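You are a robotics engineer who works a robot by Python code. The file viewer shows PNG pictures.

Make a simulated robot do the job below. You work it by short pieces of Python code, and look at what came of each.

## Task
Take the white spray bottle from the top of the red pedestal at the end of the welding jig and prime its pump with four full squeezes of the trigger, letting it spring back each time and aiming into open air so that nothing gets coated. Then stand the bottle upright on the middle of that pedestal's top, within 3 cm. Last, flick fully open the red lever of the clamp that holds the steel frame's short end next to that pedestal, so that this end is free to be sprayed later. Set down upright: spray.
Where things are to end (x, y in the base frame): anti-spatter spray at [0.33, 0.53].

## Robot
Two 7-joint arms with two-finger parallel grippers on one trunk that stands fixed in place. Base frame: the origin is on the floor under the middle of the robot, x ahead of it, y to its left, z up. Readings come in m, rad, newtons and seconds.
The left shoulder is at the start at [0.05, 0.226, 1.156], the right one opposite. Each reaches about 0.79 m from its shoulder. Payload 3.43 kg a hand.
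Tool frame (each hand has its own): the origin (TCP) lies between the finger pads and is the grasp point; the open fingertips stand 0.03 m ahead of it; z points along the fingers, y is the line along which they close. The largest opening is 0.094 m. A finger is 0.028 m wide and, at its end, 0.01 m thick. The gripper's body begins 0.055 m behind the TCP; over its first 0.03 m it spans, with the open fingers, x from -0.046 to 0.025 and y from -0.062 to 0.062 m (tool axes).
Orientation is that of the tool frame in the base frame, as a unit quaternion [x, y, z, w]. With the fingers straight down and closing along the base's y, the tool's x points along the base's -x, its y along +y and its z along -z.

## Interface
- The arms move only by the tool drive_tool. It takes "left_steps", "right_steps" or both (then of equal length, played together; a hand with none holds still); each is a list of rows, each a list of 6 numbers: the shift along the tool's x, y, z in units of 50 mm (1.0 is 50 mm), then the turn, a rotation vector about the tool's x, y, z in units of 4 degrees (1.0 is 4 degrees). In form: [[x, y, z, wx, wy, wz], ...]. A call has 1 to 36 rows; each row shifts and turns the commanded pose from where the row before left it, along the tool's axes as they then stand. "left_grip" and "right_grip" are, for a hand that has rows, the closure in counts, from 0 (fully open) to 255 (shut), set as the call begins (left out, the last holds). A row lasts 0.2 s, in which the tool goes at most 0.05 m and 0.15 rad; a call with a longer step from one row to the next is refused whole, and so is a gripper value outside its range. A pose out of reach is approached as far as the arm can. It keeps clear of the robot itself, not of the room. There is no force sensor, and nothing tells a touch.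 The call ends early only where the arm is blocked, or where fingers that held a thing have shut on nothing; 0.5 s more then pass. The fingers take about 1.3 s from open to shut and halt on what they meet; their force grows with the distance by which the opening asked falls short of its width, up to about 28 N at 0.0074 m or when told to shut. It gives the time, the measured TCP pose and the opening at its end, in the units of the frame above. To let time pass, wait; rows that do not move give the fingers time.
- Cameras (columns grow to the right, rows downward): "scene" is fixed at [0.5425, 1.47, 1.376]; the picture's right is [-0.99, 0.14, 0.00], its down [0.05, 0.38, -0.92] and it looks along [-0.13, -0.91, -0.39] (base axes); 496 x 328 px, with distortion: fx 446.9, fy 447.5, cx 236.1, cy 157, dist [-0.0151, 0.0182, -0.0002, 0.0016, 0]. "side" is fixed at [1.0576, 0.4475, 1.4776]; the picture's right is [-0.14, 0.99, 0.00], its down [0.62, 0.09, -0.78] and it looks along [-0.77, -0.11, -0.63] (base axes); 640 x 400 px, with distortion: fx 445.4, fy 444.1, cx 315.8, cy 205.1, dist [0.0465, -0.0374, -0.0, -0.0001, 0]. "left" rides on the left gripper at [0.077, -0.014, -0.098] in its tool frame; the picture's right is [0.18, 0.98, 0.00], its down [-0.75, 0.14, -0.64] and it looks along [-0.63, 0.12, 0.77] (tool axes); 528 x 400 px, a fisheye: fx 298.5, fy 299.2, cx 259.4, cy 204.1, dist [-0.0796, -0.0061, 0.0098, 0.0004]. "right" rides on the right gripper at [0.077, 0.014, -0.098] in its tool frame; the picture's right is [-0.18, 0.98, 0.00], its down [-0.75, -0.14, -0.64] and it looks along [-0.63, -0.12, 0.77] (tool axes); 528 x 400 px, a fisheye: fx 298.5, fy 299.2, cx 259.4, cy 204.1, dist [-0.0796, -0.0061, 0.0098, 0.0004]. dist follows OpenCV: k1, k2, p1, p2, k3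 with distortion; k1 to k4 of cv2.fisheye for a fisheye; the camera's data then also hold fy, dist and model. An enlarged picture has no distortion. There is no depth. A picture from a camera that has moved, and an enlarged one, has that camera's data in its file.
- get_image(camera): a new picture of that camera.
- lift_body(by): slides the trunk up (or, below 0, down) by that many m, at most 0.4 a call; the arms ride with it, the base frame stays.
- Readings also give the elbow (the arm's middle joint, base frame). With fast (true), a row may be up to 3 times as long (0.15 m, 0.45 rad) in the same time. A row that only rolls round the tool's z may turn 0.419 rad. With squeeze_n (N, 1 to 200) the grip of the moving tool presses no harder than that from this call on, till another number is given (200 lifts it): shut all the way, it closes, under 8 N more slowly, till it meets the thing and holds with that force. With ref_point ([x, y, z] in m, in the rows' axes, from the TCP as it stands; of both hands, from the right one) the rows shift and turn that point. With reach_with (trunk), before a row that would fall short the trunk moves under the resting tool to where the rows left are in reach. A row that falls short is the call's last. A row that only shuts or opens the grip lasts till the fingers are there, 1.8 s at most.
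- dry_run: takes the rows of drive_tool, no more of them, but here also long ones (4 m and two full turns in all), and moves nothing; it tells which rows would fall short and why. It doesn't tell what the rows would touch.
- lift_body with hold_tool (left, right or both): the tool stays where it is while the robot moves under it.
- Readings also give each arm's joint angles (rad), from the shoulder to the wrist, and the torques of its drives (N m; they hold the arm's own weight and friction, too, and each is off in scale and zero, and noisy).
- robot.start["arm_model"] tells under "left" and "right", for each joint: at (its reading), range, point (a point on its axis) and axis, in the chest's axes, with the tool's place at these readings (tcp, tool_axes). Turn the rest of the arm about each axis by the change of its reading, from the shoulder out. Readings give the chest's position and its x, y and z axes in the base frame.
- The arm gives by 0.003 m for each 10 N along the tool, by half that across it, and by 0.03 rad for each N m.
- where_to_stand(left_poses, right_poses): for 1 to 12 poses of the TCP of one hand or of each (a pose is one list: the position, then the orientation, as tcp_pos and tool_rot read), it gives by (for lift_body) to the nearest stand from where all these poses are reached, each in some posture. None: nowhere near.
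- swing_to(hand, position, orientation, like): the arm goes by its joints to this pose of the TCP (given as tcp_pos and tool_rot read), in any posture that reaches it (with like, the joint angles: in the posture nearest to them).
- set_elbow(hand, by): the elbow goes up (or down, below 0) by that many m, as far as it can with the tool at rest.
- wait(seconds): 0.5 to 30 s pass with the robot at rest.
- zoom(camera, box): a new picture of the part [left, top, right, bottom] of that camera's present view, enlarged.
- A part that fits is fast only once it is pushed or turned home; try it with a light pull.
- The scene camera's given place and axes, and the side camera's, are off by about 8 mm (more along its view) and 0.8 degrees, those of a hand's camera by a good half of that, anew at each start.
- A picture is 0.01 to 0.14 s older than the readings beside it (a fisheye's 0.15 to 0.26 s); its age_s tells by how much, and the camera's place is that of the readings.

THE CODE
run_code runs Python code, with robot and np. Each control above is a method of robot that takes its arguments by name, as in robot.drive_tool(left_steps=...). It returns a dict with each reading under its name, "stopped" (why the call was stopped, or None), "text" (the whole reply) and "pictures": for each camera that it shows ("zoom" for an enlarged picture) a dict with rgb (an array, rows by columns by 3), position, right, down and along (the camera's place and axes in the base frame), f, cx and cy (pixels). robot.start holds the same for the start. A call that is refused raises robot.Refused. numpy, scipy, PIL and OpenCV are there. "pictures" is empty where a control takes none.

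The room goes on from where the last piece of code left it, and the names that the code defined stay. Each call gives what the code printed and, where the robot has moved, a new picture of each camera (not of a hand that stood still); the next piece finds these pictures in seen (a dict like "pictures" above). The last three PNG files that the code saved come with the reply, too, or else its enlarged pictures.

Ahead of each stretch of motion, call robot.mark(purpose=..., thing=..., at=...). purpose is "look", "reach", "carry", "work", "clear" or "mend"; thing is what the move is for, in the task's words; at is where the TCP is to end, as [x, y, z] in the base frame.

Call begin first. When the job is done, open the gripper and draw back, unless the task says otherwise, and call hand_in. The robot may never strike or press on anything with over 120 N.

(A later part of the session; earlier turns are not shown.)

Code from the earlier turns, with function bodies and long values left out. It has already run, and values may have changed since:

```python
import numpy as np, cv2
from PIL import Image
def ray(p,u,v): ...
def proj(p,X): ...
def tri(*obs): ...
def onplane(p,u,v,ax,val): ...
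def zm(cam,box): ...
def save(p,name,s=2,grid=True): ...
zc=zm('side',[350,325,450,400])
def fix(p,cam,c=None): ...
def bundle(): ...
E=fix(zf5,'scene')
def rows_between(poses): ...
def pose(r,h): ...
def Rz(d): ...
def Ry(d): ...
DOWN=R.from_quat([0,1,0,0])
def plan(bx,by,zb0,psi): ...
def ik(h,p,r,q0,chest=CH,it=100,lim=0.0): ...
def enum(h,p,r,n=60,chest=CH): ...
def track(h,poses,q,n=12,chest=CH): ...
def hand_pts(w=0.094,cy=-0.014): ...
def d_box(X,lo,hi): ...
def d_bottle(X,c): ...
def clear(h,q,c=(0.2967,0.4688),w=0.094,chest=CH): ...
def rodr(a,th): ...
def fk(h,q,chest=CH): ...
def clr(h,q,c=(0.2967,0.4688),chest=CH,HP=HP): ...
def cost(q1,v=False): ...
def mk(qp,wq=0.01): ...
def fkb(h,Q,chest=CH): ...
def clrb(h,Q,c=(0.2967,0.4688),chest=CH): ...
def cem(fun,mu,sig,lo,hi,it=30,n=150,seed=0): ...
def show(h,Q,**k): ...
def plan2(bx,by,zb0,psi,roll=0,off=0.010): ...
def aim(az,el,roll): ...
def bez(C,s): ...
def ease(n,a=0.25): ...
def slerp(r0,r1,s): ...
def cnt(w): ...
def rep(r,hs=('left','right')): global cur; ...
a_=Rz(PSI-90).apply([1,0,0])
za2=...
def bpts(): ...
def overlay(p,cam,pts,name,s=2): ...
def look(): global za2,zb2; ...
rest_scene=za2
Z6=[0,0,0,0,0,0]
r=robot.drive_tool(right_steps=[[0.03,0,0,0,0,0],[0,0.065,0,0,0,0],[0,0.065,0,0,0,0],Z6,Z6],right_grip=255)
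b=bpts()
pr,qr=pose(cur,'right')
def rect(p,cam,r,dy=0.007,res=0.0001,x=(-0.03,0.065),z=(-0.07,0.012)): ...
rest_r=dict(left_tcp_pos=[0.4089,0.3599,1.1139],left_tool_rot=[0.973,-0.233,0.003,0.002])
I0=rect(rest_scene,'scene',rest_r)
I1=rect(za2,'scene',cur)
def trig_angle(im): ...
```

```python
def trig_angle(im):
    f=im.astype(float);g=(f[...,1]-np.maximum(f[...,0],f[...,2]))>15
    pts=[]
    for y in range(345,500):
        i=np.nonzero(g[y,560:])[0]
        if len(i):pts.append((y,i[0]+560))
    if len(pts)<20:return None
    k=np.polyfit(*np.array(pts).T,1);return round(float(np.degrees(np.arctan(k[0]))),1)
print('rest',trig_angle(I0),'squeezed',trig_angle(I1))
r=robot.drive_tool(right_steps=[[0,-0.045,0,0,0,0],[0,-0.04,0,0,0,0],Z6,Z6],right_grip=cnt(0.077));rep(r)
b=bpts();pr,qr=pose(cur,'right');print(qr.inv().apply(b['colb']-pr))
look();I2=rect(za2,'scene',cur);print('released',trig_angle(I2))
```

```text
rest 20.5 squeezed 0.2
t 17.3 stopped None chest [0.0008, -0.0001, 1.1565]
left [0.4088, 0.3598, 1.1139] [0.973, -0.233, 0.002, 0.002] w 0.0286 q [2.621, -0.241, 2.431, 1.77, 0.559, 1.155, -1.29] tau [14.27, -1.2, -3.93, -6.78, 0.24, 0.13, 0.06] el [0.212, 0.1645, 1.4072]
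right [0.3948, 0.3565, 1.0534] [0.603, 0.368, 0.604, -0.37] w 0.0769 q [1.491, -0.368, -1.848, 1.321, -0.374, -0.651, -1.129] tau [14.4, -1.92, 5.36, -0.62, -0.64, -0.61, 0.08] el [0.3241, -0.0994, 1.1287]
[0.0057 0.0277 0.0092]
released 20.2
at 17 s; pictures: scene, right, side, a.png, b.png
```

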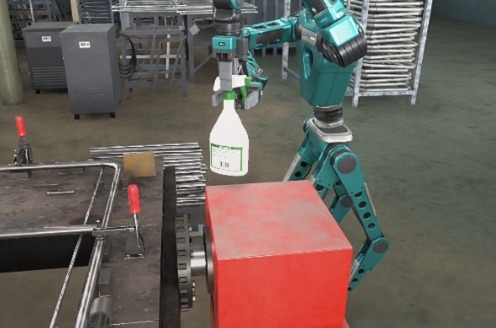

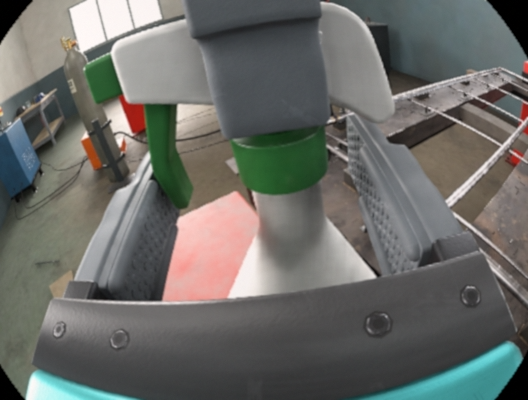

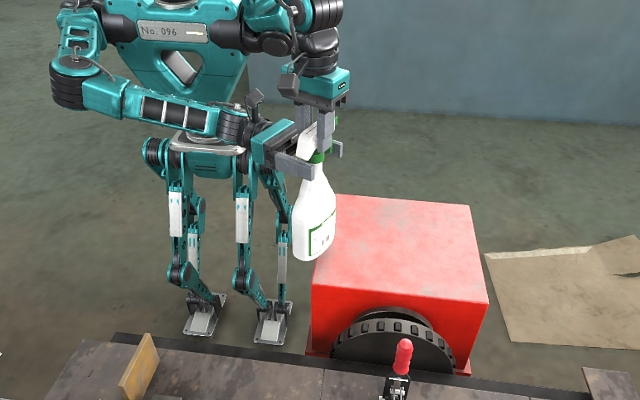

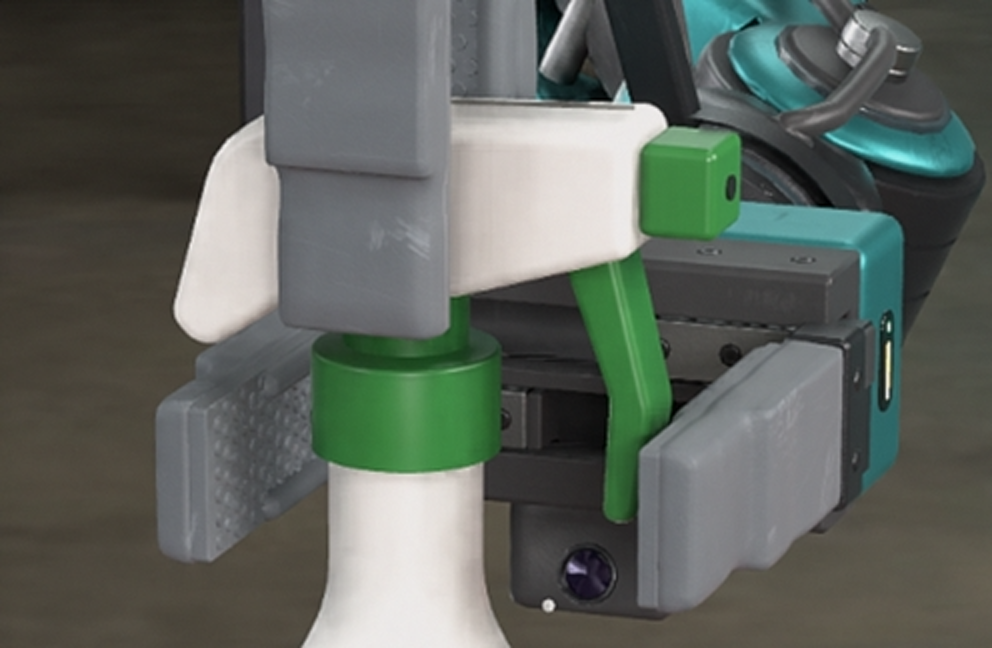

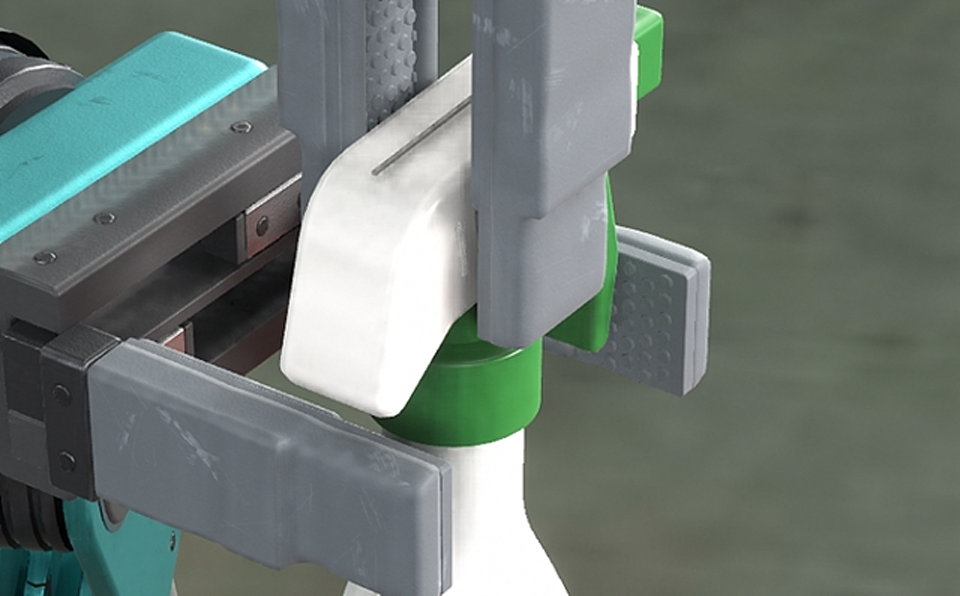

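```python
r=robot.drive_tool(right_steps=[[-0.04,0,0,0,0,0],Z6,Z6,Z6,Z6],right_grip=255,squeeze_n=20);rep(r)
look();Ia=rect(za2,'scene',cur);print('20N',trig_angle(Ia))
r=robot.drive_tool(right_steps=[Z6,Z6],right_grip=255,squeeze_n=200);rep(r)
look();Ib=rect(za2,'scene',cur);print('full',trig_angle(Ib))
Image.fromarray(np.hstack([Ia,Ib])).save('c.png')
```

```text
t 18.8 stopped None chest [0.0008, -0.0002, 1.1565]
left [0.408, 0.3604, 1.1146] [0.973, -0.232, 0.001, 0.001] w 0.0286 q [2.621, -0.243, 2.429, 1.768, 0.557, 1.159, -1.288] tau [12.85, -2.27, -3.5, -7.26, 0.44, 0.04, 0.04] el [0.2106, 0.1647, 1.4085]
right [0.3947, 0.3571, 1.0522] [0.603, 0.37, 0.603, -0.368] w 0.0528 q [1.491, -0.37, -1.852, 1.318, -0.37, -0.649, -1.133] tau [16.25, -2.92, 6.0, 0.13, -0.91, -0.41, 0.17] el [0.3247, -0.0967, 1.1274]
20N 0.6
t 19.5 stopped None chest [0.0009, -0.0002, 1.1565]
left [0.4082, 0.3602, 1.1151] [0.973, -0.232, -0.002, 0.0] w 0.0286 q [2.618, -0.244, 2.429, 1.765, 0.553, 1.164, -1.283] tau [12.66, -1.11, -3.2, -7.13, 0.65, 0.0, -0.01] el [0.2103, 0.1665, 1.4079]
right [0.3948, 0.357, 1.0525] [0.603, 0.371, 0.604, -0.367] w 0.0523 q [1.491, -0.37, -1.852, 1.318, -0.37, -0.649, -1.134] tau [15.52, -3.27, 6.62, 0.65, -0.9, -0.38, 0.29] el [0.3249, -0.0969, 1.1305]
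full 0.3
at 19 s; pictures: scene, right, side, a.png, b.png, c.png
```

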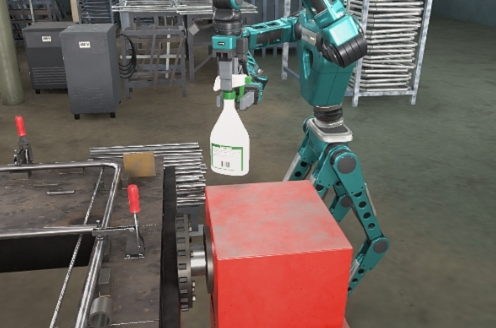

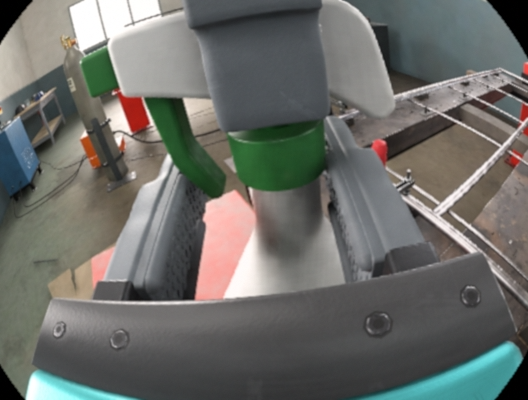

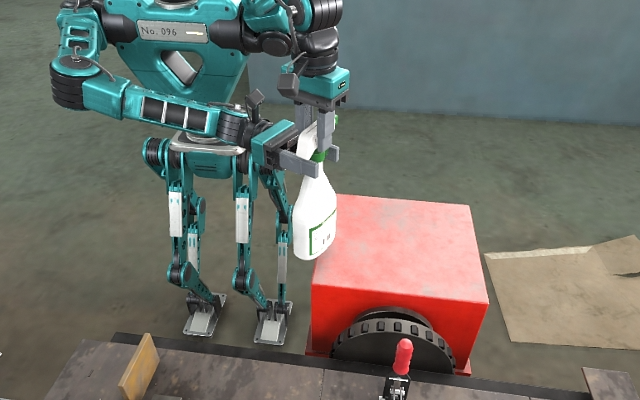

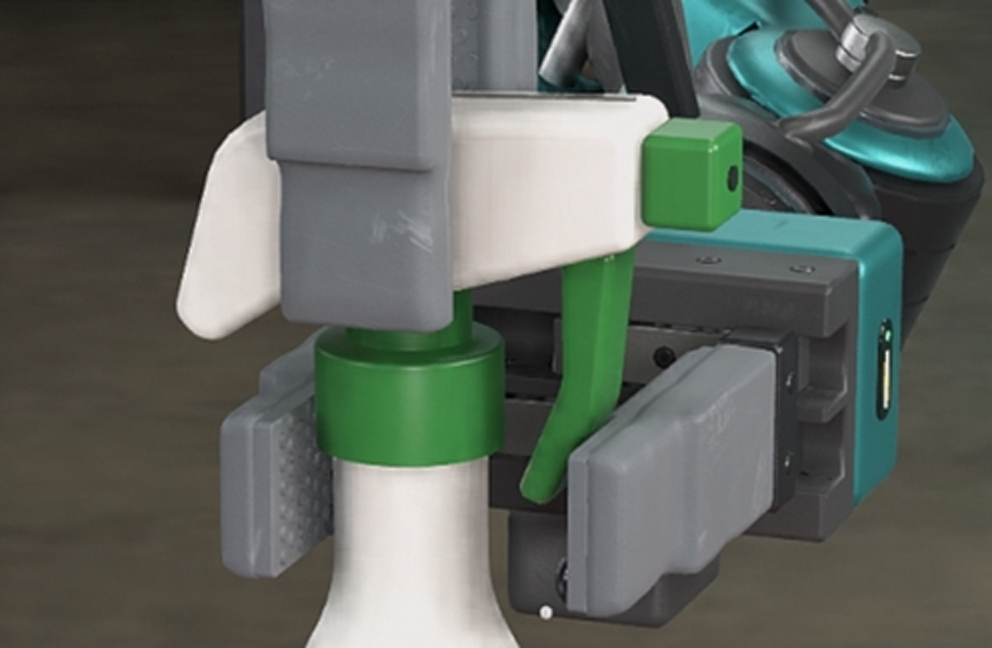

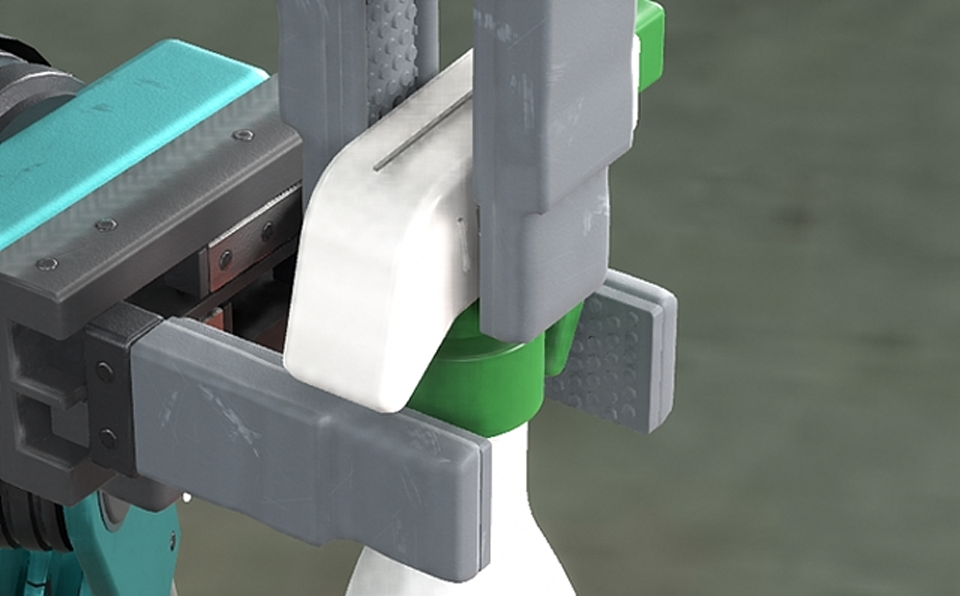

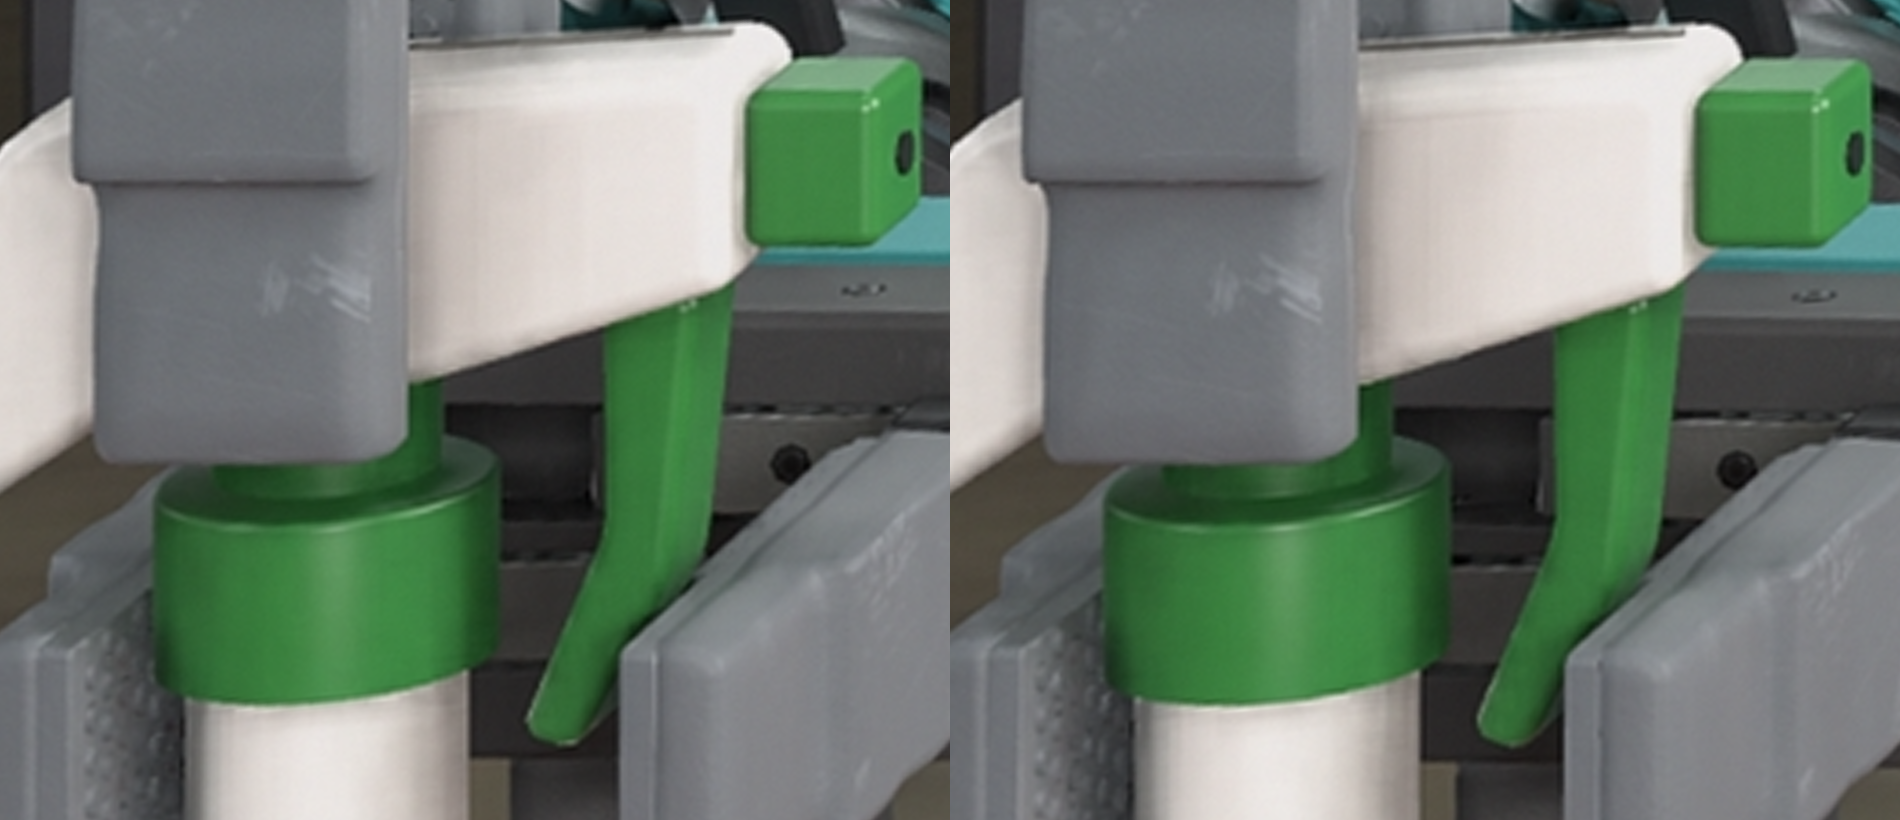

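```python
log=[]
for name,g in(('release2',cnt(0.077)),('squeeze3',255),('release3',cnt(0.077)),('squeeze4',255),('release4',cnt(0.077))):
    r=robot.drive_tool(right_steps=[Z6,Z6,Z6],right_grip=g)
    log.append((name,r,zm('scene',[205,68,265,112])))
    if r['stopped'] or r['left_gripper_width']<0.025 or (g==255 and r['right_gripper_width']>0.054):break
ims=[]
for name,r,p in log:
    im=rect(p,'scene',r);ims.append(cv2.resize(im,None,fx=.4,fy=.4));print(name,r['time_s'],r['stopped'],r['right_gripper_width'],trig_angle(im))
rep(r);Image.fromarray(np.hstack(ims)).save('c.png')
```

```text
release2 20.6 None 0.0774 19.9
squeeze3 22.2 None 0.0509 -0.4
release3 23.4 None 0.0769 19.9
squeeze4 25.2 None 0.0506 -0.0
release4 26.4 None 0.0779 20.0
t 26.4 stopped None chest [0.0009, -0.0002, 1.1565]
left [0.4082, 0.36, 1.1137] [0.973, -0.232, 0.002, 0.001] w 0.0286 q [2.621, -0.241, 2.431, 1.77, 0.559, 1.155, -1.29] tau [14.32, -1.62, -4.12, -7.05, 0.17, 0.05, 0.03] el [0.2101, 0.1679, 1.4061]
right [0.3955, 0.3565, 1.0513] [0.602, 0.372, 0.602, -0.37] w 0.0779 q [1.489, -0.367, -1.848, 1.319, -0.375, -0.642, -1.134] tau [14.55, -1.64, 5.23, -0.03, -0.74, -0.52, 0.1] el [0.3265, -0.0981, 1.1293]
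at 26 s; pictures: scene, right, side, c.png
```

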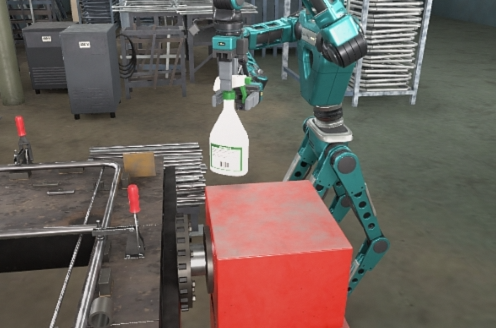

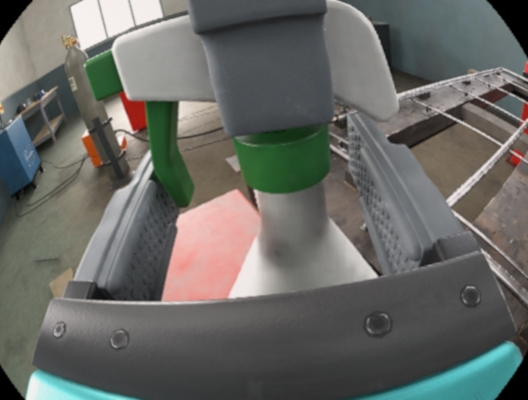

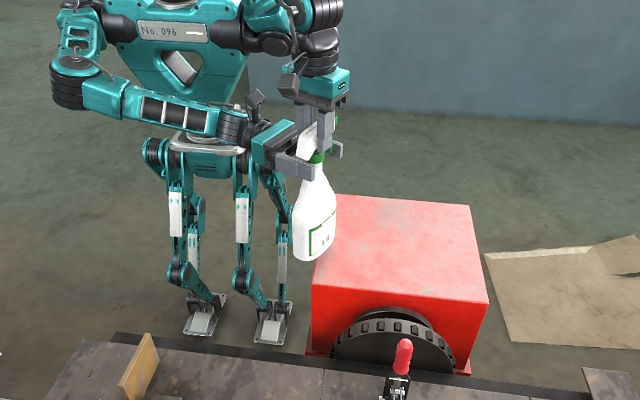

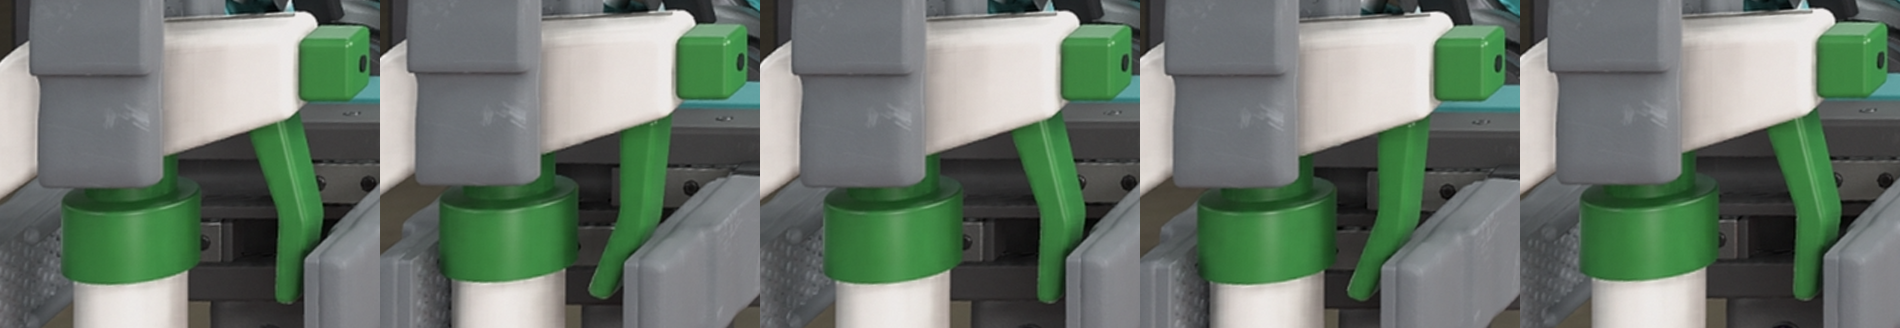

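```python
l0,r0=pose(cur,'left'),pose(cur,'right')
SET=np.array([0.329,0.53,l0[0][2]-0.039])
N=19
ER=np.r_[ease(16,.3),np.ones(N-16)];EL=np.r_[np.zeros(4),ease(N-4,.3)]
RE=np.array([0.44,-0.03,1.05])
WR=[(bez([r0[0],r0[0]-0.13*a_,[0.38,0.12,1.05],RE],s),r0[1]) for s in ER]
hi_=np.array([SET[0],SET[1],l0[0][2]+0.002])
WL=[(bez([l0[0],l0[0]+[-0.02,0.08,0],hi_,hi_-[0,0,.008],SET],s),slerp(l0[1],Rz(180)*DOWN,min(1,s/0.8))) for s in EL]
gaps=[]
for (pl,ql),(pr,qr) in zip(WL,WR):
    X=(ql*DOWN.inv()).inv().apply(qr.apply(hand_pts(.077,.014))+pr-pl)+[0,0,1.075]
    print(np.round(pl,3),np.round(pr,3),np.round(qr.inv().apply(pl-pr),3))
rl,rr=rows_between(WL),rows_between(WR)
d=robot.dry_run(left_steps=rl,right_steps=rr);print(d['text'])
if d['text'].startswith('every row'):
    robot.mark(purpose='carry',thing='white spray bottle',at=SET.tolist())
    r=robot.drive_tool(left_steps=rl,right_steps=rr,right_grip=0);rep(r)
    za2=zm('scene',[200,80,360,270]); zb2=zm('side',[300,110,500,315]);save(za2,'a.png');save(zb2,'b.png')
```

```text
[0.408 0.36  1.114] [0.396 0.356 1.051] [0.062 0.01  0.009]
[0.408 0.36  1.114] [0.394 0.353 1.051] [0.062 0.01  0.012]
[0.408 0.36  1.114] [0.389 0.344 1.051] [0.062 0.01  0.023]
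[0.408 0.36  1.114] [0.383 0.327 1.051] [0.062 0.008 0.041]
[0.408 0.36  1.114] [0.376 0.304 1.051] [0.063 0.004 0.064]
[0.407 0.363 1.114] [0.37  0.275 1.051] [ 0.063 -0.006  0.096]
[0.404 0.374 1.114] [0.368 0.242 1.051] [ 0.063 -0.026  0.134]
[0.399 0.391 1.114] [0.369 0.21  1.051] [ 0.063 -0.054  0.175]
[0.39  0.414 1.114] [0.373 0.176 1.051] [ 0.064 -0.092  0.22 ]
[0.377 0.442 1.114] [0.38  0.142 1.05 ] [ 0.064 -0.138  0.267]
[0.365 0.467 1.113] [0.39  0.106 1.05 ] [ 0.064 -0.184  0.311]
[0.354 0.488 1.112] [0.402 0.07  1.05 ] [ 0.062 -0.231  0.352]
[0.344 0.505 1.109] [0.415 0.035 1.05 ] [ 0.06  -0.274  0.388]
[0.337 0.517 1.105] [0.425 0.007 1.05 ] [ 0.057 -0.308  0.416]
[0.333 0.524 1.1  ] [ 0.433 -0.013  1.05 ] [ 0.052 -0.332  0.435]
[0.33  0.528 1.093] [ 0.438 -0.026  1.05 ] [ 0.044 -0.346  0.446]
[0.329 0.53  1.086] [ 0.44 -0.03  1.05] [ 0.037 -0.35   0.45 ]
[0.329 0.53  1.08 ] [ 0.44 -0.03  1.05] [ 0.032 -0.351  0.45 ]
[0.329 0.53  1.076] [ 0.44 -0.03  1.05] [ 0.028 -0.351  0.45 ]
[0.329 0.53  1.075] [ 0.44 -0.03  1.05] [ 0.026 -0.351  0.45 ]
every row is in reach
t 30.5 stopped None chest [0.0004, 0.0007, 1.1563]
left [0.3287, 0.5284, 1.0761] [1.0, -0.003, 0.001, -0.001] w 0.0286 q [2.489, 0.103, 2.084, 1.702, 0.588, 1.077, -1.285] tau [12.58, -7.14, -4.15, -6.15, 0.11, 0.02, 0.01] el [0.2409, 0.2757, 1.3903]
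right [0.4375, -0.0322, 1.0497] [0.602, 0.373, 0.602, -0.369] w 0.0933 q [1.335, 0.967, -1.693, 2.145, -1.333, -0.216, -0.52] tau [13.38, 0.44, 4.81, 1.51, -0.03, -1.11, 0.1] el [0.2329, -0.4653, 1.1117]
at 30 s; pictures: scene, right, left, side, a.png, b.png
```

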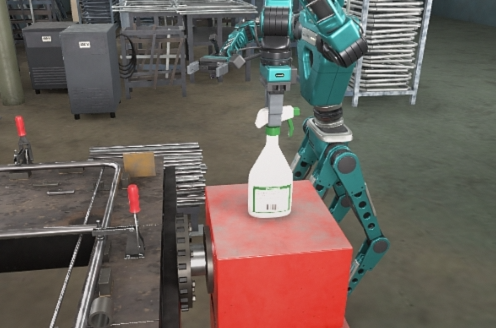

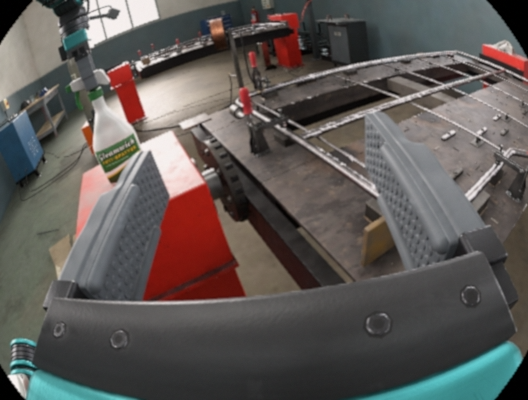

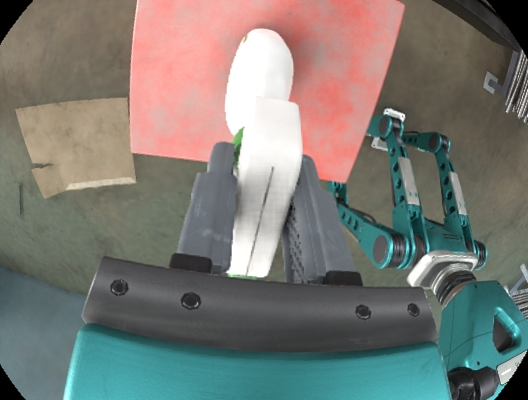

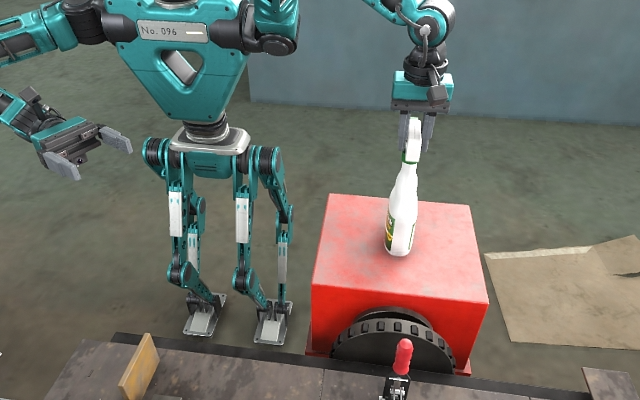

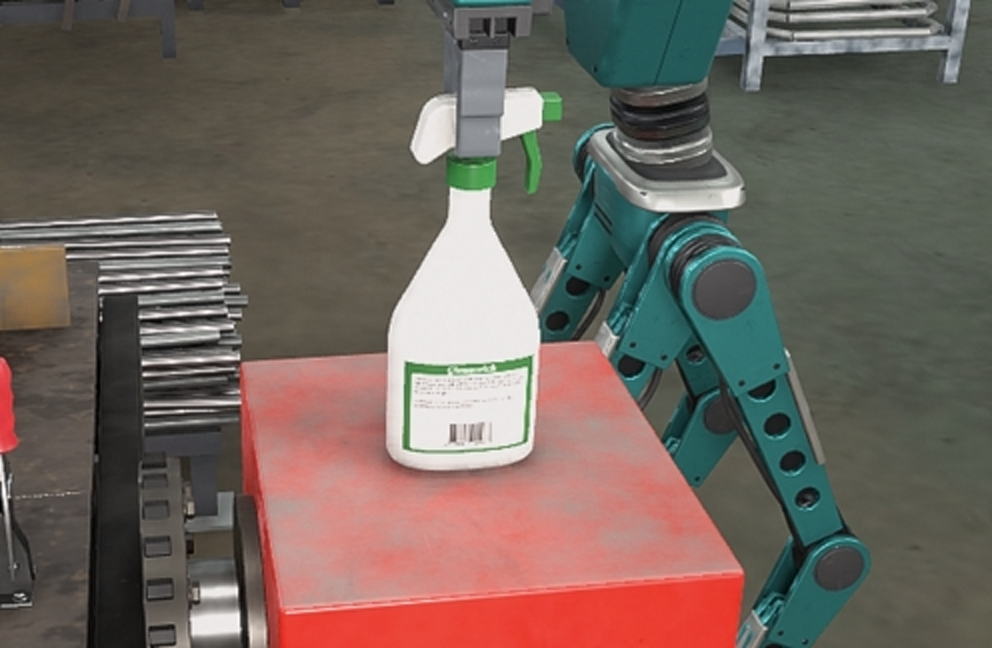

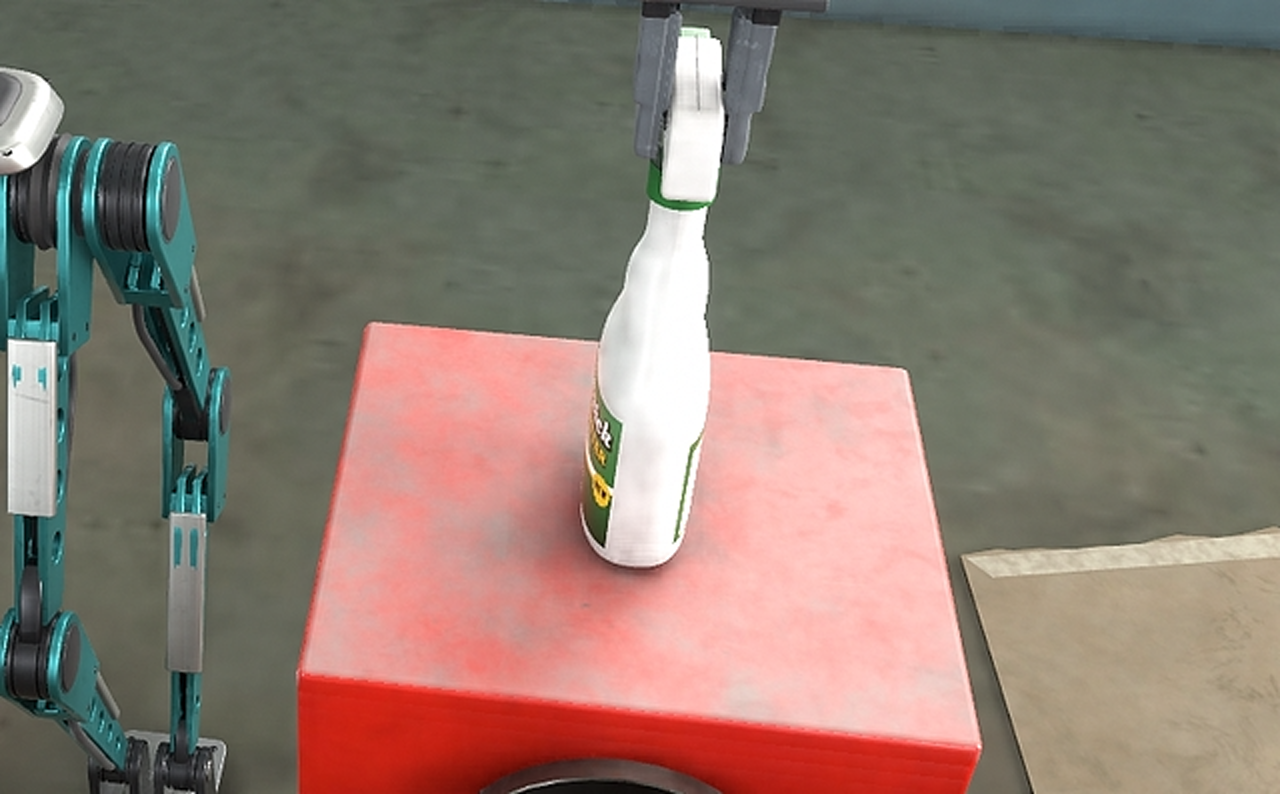

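```python
zr2=zm('right',[185,75,305,200]);save(zr2,'a.png')
zs2=zm('scene',[110,175,215,300]);save(zs2,'b.png',3)
Cc=fix(zc,'side')
for x in(0.555,0.56,0.565):print('disc rim top',onplane(Cc,610/2,78/2,0,x),'tooth',onplane(Cc,616/2,50/2,0,x-.003))
for u,v in((1289,395),(1290,465),(1295,562),(1298,685),(1305,828)):
    print([np.round(onplane(E,u/3,v/3,1,y),3) for y in(0.47,0.5,0.53,0.56)])
```

```text
disc rim top [0.555  0.5292 0.7994] tooth [0.552  0.5298 0.8032]
disc rim top [0.56   0.5284 0.8062] tooth [0.557  0.529  0.8099]
disc rim top [0.565  0.5276 0.8131] tooth [0.562  0.5282 0.8167]
[array([0.549, 0.47 , 0.79 ]), array([0.549, 0.5  , 0.808]), array([0.549, 0.53 , 0.826]), array([0.548, 0.56 , 0.843])]
[array([0.55 , 0.47 , 0.772]), array([0.549, 0.5  , 0.79 ]), array([0.549, 0.53 , 0.809]), array([0.549, 0.56 , 0.827])]
[array([0.55 , 0.47 , 0.747]), array([0.55 , 0.5  , 0.766]), array([0.549, 0.53 , 0.785]), array([0.549, 0.56 , 0.804])]
[array([0.551, 0.47 , 0.714]), array([0.55 , 0.5  , 0.734]), array([0.55 , 0.53 , 0.754]), array([0.55 , 0.56 , 0.774])]
[array([0.551, 0.47 , 0.675]), array([0.551, 0.5  , 0.696]), array([0.55 , 0.53 , 0.717]), array([0.55 , 0.56 , 0.738])]
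at 30 s; pictures: a.png, b.png
```

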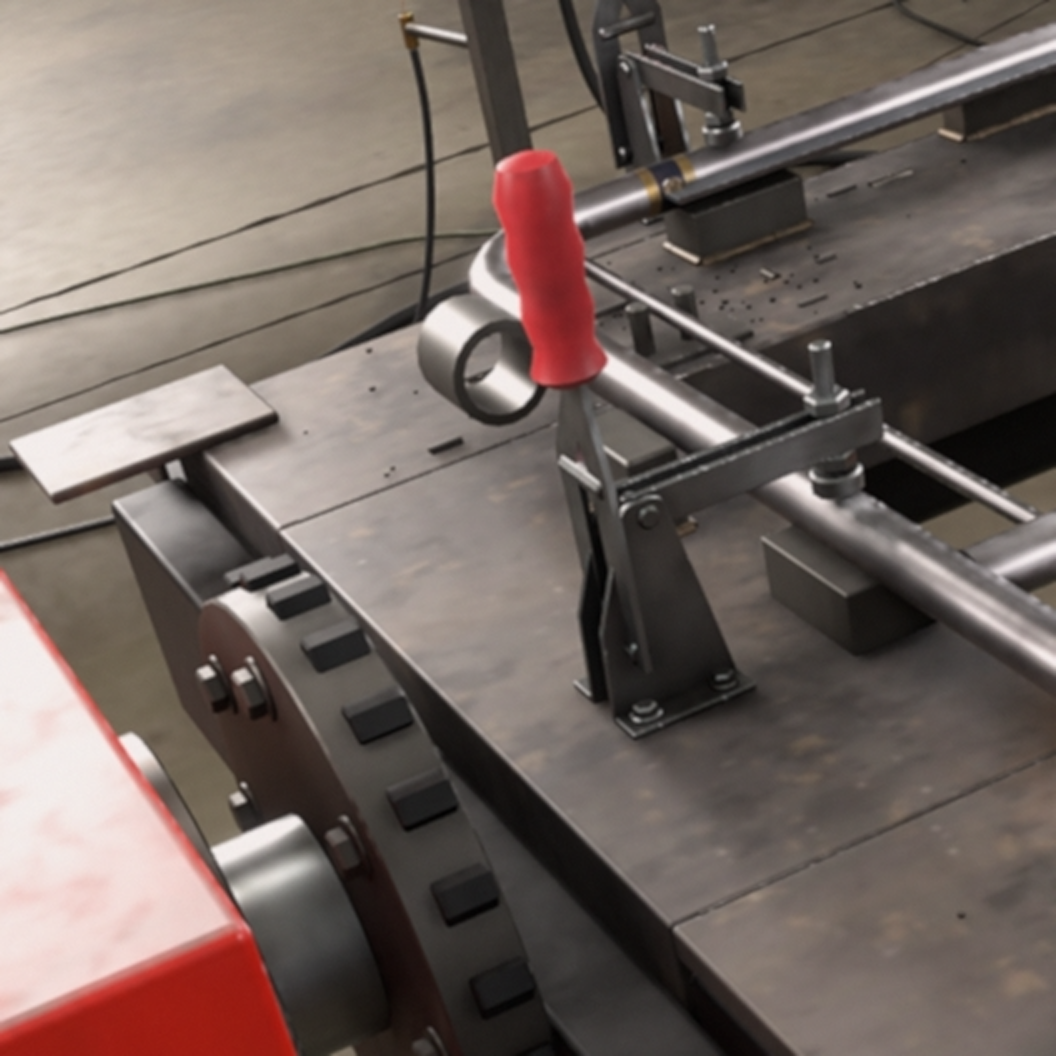

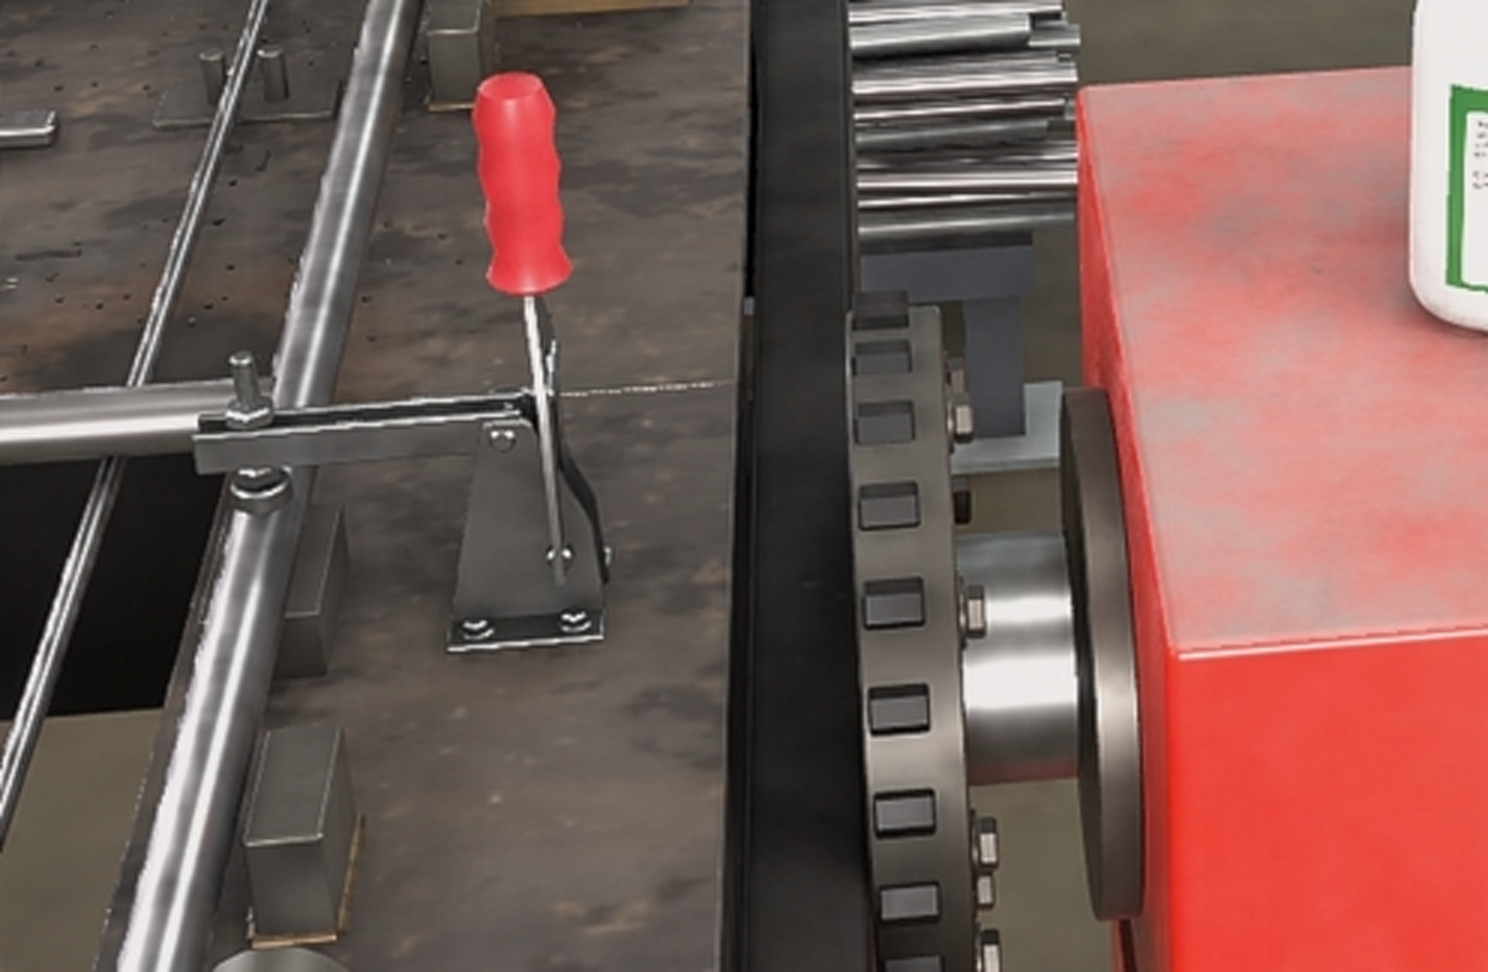

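```python
PIV=np.array([0.6505,0.53,0.756])
def push_pose(al,gap=0.0,rr=0.135):
    k=min(max(al,0),60)/50;q=aim(50+15*k,36+6*k,180);f=q.apply([0,0,1])
    a=np.radians(al-0.8);h=np.array([-np.sin(a),0,np.cos(a)]);t=np.array([-np.cos(a),0,-np.sin(a)])
    n=np.cross(h,f);n/=np.linalg.norm(n);n*=-np.sign(n@t)
    nt=q.inv().apply(n);d=0.0125*abs(nt[0])+0.0105*abs(nt[1])+0.0115+gap
    return PIV+rr*h+d*n-0.008*f,q
l0=pose(cur,'left')
UP=l0[0]+[0.012,0,0.058]
robot.mark(purpose='clear',thing='white spray bottle',at=UP.tolist())
W=[(l0[0],l0[1])]+[(l0[0]-[0,0,.0015],l0[1])]*3+[(bez([l0[0]-[0,0,.0015],l0[0]+[0,0,.04],UP],s),l0[1]) for s in ease(4,.3)[1:]]
r=robot.drive_tool(left_steps=rows_between(W),left_grip=cnt(0.055));rep(r,['left'])
def reach_path():
    l0=pose(cur,'left');p1,q1=push_pose(0,0.011);f=q1.apply([0,0,1])
    return [(bez([l0[0],l0[0]+[0.13,-0.02,0.01],p1-0.11*f+[0,0,.02],p1],s),slerp(l0[1],q1,min(1,s/0.9))) for s in ease(17,.25)]
WL=reach_path();WP=[push_pose(a) for a in range(0,66,5)]
print(robot.dry_run(left_steps=rows_between(WL+WP))['text'])
q=np.array(cur['left_joint angles']);Q=[]
for p,o in WL+WP:
    q,e=ik('left',p,o,q);Q.append(q)
    X=o.apply(hand_pts(0.0))+p;dl=np.linalg.norm(X-np.c_[np.full(len(X),.653),np.full(len(X),.53),np.clip(X[:,2],.756,.9)],axis=1).min()-.012
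    print(np.round(p,3),np.round(q,2),np.round(clr('left',q,c=(0.329,0.529))[2:],3),round(dl,3))
```

```text
t 32.6 stopped None chest [-0.0003, 0.0009, 1.157]
left [0.3413, 0.5276, 1.1338] [1.0, -0.003, 0.001, -0.001] w 0.0558 q [2.524, 0.066, 2.033, 1.567, 0.548, 1.257, -1.222] tau [9.74, -4.78, -2.86, -5.0, 0.17, 0.02, 0.02] el [0.2335, 0.2667, 1.3978]
every row is in reach
[0.341 0.528 1.134] [ 2.52  0.07  2.03  1.57  0.55  1.26 -1.22] [0.035 0.292] 0.349
[0.345 0.527 1.134] [ 2.52  0.06  2.04  1.57  0.56  1.25 -1.21] [0.035 0.292] 0.346
[0.356 0.525 1.134] [ 2.51  0.05  2.04  1.56  0.58  1.24 -1.18] [0.033 0.291] 0.337
[0.374 0.522 1.133] [ 2.5   0.04  2.06  1.56  0.63  1.2  -1.13] [0.03  0.288] 0.32
[0.399 0.516 1.128] [ 2.47  0.01  2.09  1.56  0.7   1.14 -1.06] [0.023 0.281] 0.296
[0.43  0.508 1.117] [ 2.44 -0.02  2.12  1.57  0.79  1.04 -0.98] [0.028 0.268] 0.266
[0.461 0.5   1.102] [ 2.39 -0.05  2.17  1.57  0.88  0.93 -0.91] [0.049 0.251] 0.233
[0.491 0.493 1.083] [ 2.33 -0.08  2.21  1.57  0.97  0.81 -0.84] [0.057 0.234] 0.201
[0.521 0.486 1.062] [ 2.26 -0.11  2.25  1.56  1.06  0.69 -0.77] [0.068 0.221] 0.168
[0.549 0.48  1.038] [ 2.18 -0.13  2.29  1.52  1.15  0.56 -0.7 ] [0.079 0.204] 0.136
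[0.575 0.476 1.013] [ 2.09 -0.15  2.32  1.47  1.22  0.44 -0.61] [0.093 0.187] 0.105
[0.6   0.475 0.987] [ 1.98 -0.16  2.31  1.39  1.27  0.33 -0.5 ] [0.116 0.174] 0.075
[0.622 0.477 0.962] [ 1.84 -0.18  2.26  1.28  1.3   0.26 -0.33] [0.137 0.166] 0.045
[0.643 0.482 0.937] [ 1.65 -0.2   2.1   1.14  1.27  0.25 -0.04] [0.156 0.16 ] 0.019
[0.657 0.489 0.918] [ 1.5  -0.19  1.92  1.    1.22  0.29  0.25] [0.164 0.151] 0.009
[0.667 0.497 0.905] [ 1.43 -0.14  1.84  0.88  1.19  0.33  0.36] [0.162 0.147] 0.008
[0.672 0.502 0.898] [ 1.39 -0.1   1.8   0.81  1.17  0.35  0.44] [0.159 0.146] 0.01
[0.673 0.504 0.895] [ 1.38 -0.09  1.78  0.78  1.16  0.36  0.46] [0.158 0.146] 0.009
[0.665 0.511 0.895] [ 1.4  -0.09  1.85  0.83  1.19  0.32  0.36] [0.15  0.139] -0.001
[0.655 0.512 0.897] [ 1.42 -0.12  1.87  0.9   1.2   0.32  0.34] [0.149 0.134] -0.009
[0.645 0.513 0.897] [ 1.44 -0.14  1.88  0.95  1.21  0.32  0.32] [0.147 0.129] -0.008
[0.636 0.514 0.897] [ 1.45 -0.15  1.9   0.99  1.22  0.32  0.32] [0.143 0.123] -0.006
[0.626 0.517 0.897] [ 1.46 -0.16  1.91  1.03  1.22  0.32  0.31] [0.139 0.118] -0.005
[0.616 0.52  0.895] [ 1.47 -0.17  1.92  1.07  1.23  0.32  0.3 ] [0.132 0.11 ] 0.002
[0.605 0.523 0.892] [ 1.48 -0.18  1.93  1.11  1.24  0.32  0.29] [0.123 0.098] 0.013
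[0.595 0.527 0.888] [ 1.48 -0.18  1.95  1.14  1.25  0.32  0.29] [0.113 0.086] 0.025
[0.583 0.53  0.883] [ 1.48 -0.18  1.96  1.17  1.26  0.31  0.28] [0.104 0.072] 0.038
[0.572 0.533 0.876] [ 1.48 -0.18  1.98  1.2   1.27  0.31  0.28] [0.094 0.058] 0.05
[0.562 0.536 0.868] [ 1.47 -0.18  1.99  1.22  1.28  0.3   0.29] [0.086 0.044] 0.054
[0.552 0.537 0.859] [ 1.46 -0.18  1.99  1.23  1.28  0.3   0.3 ] [0.078 0.03 ] 0.056
[0.543 0.539 0.849] [ 1.44 -0.18  1.99  1.24  1.28  0.31  0.33] [0.072 0.016] 0.059
[0.536 0.539 0.838] [ 1.44 -0.18  2.03  1.25  1.31  0.27  0.29] [0.065 0.007] 0.065
at 33 s; pictures: scene, right, left, side
```

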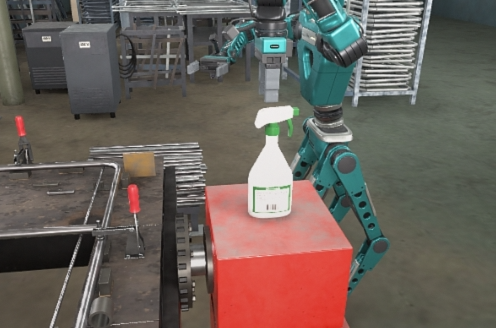

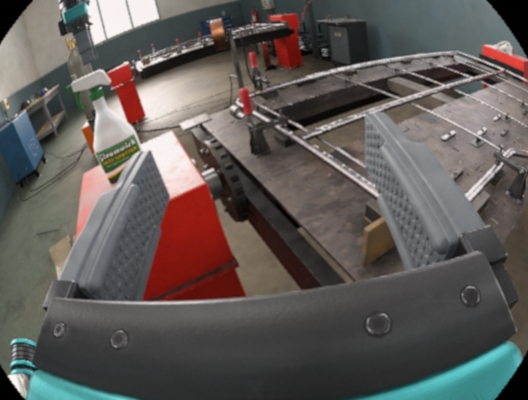

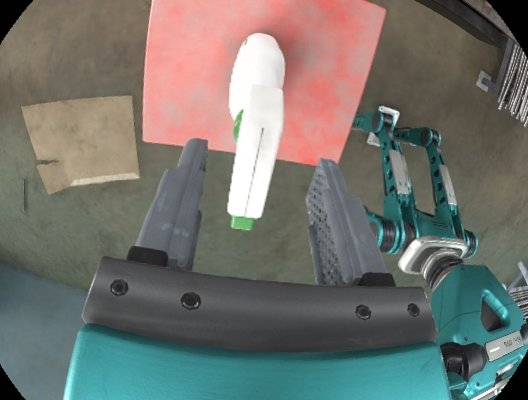

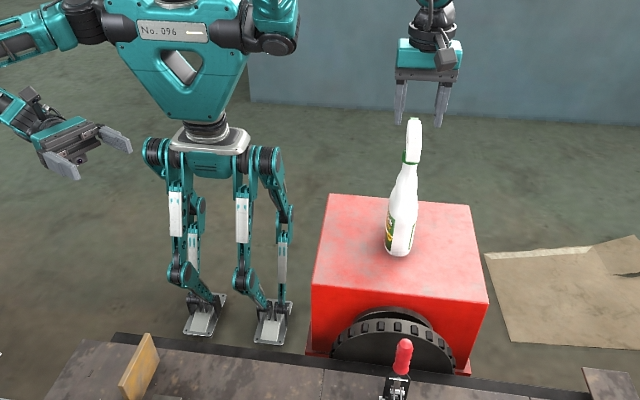

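```python
robot.mark(purpose='reach',thing='red lever of the clamp',at=WL[-1][0].tolist())
r=robot.drive_tool(left_steps=rows_between(WL),left_grip=255);rep(r,['left']);print(WL[-1][0],WL[-1][1].as_quat())
def look2():
    global zs2,zc2,zr2
    zs2=zm('scene',[85,160,225,265]);save(zs2,'a.png',3)
    zc2=zm('side',[345,300,455,400]);save(zc2,'b.png',1.5)
    zr2=zm('right',[175,60,305,190]);save(zr2,'c.png')
look2()
```

```text
t 36.5 stopped None chest [0.0005, -0.0004, 1.155]
left [0.6739, 0.5071, 0.8925] [0.807, 0.378, 0.411, -0.194] w 0.0001 q [1.36, -0.068, 1.759, 0.742, 1.141, 0.375, 0.508] tau [17.37, 1.59, -4.86, -0.91, -0.03, -0.71, 0.04] el [0.3468, 0.2228, 1.091]
[0.6735 0.5035 0.8953] [ 0.8075  0.3766  0.4115 -0.1919]
at 36 s; pictures: scene, left, side, a.png, b.png, c.png
```

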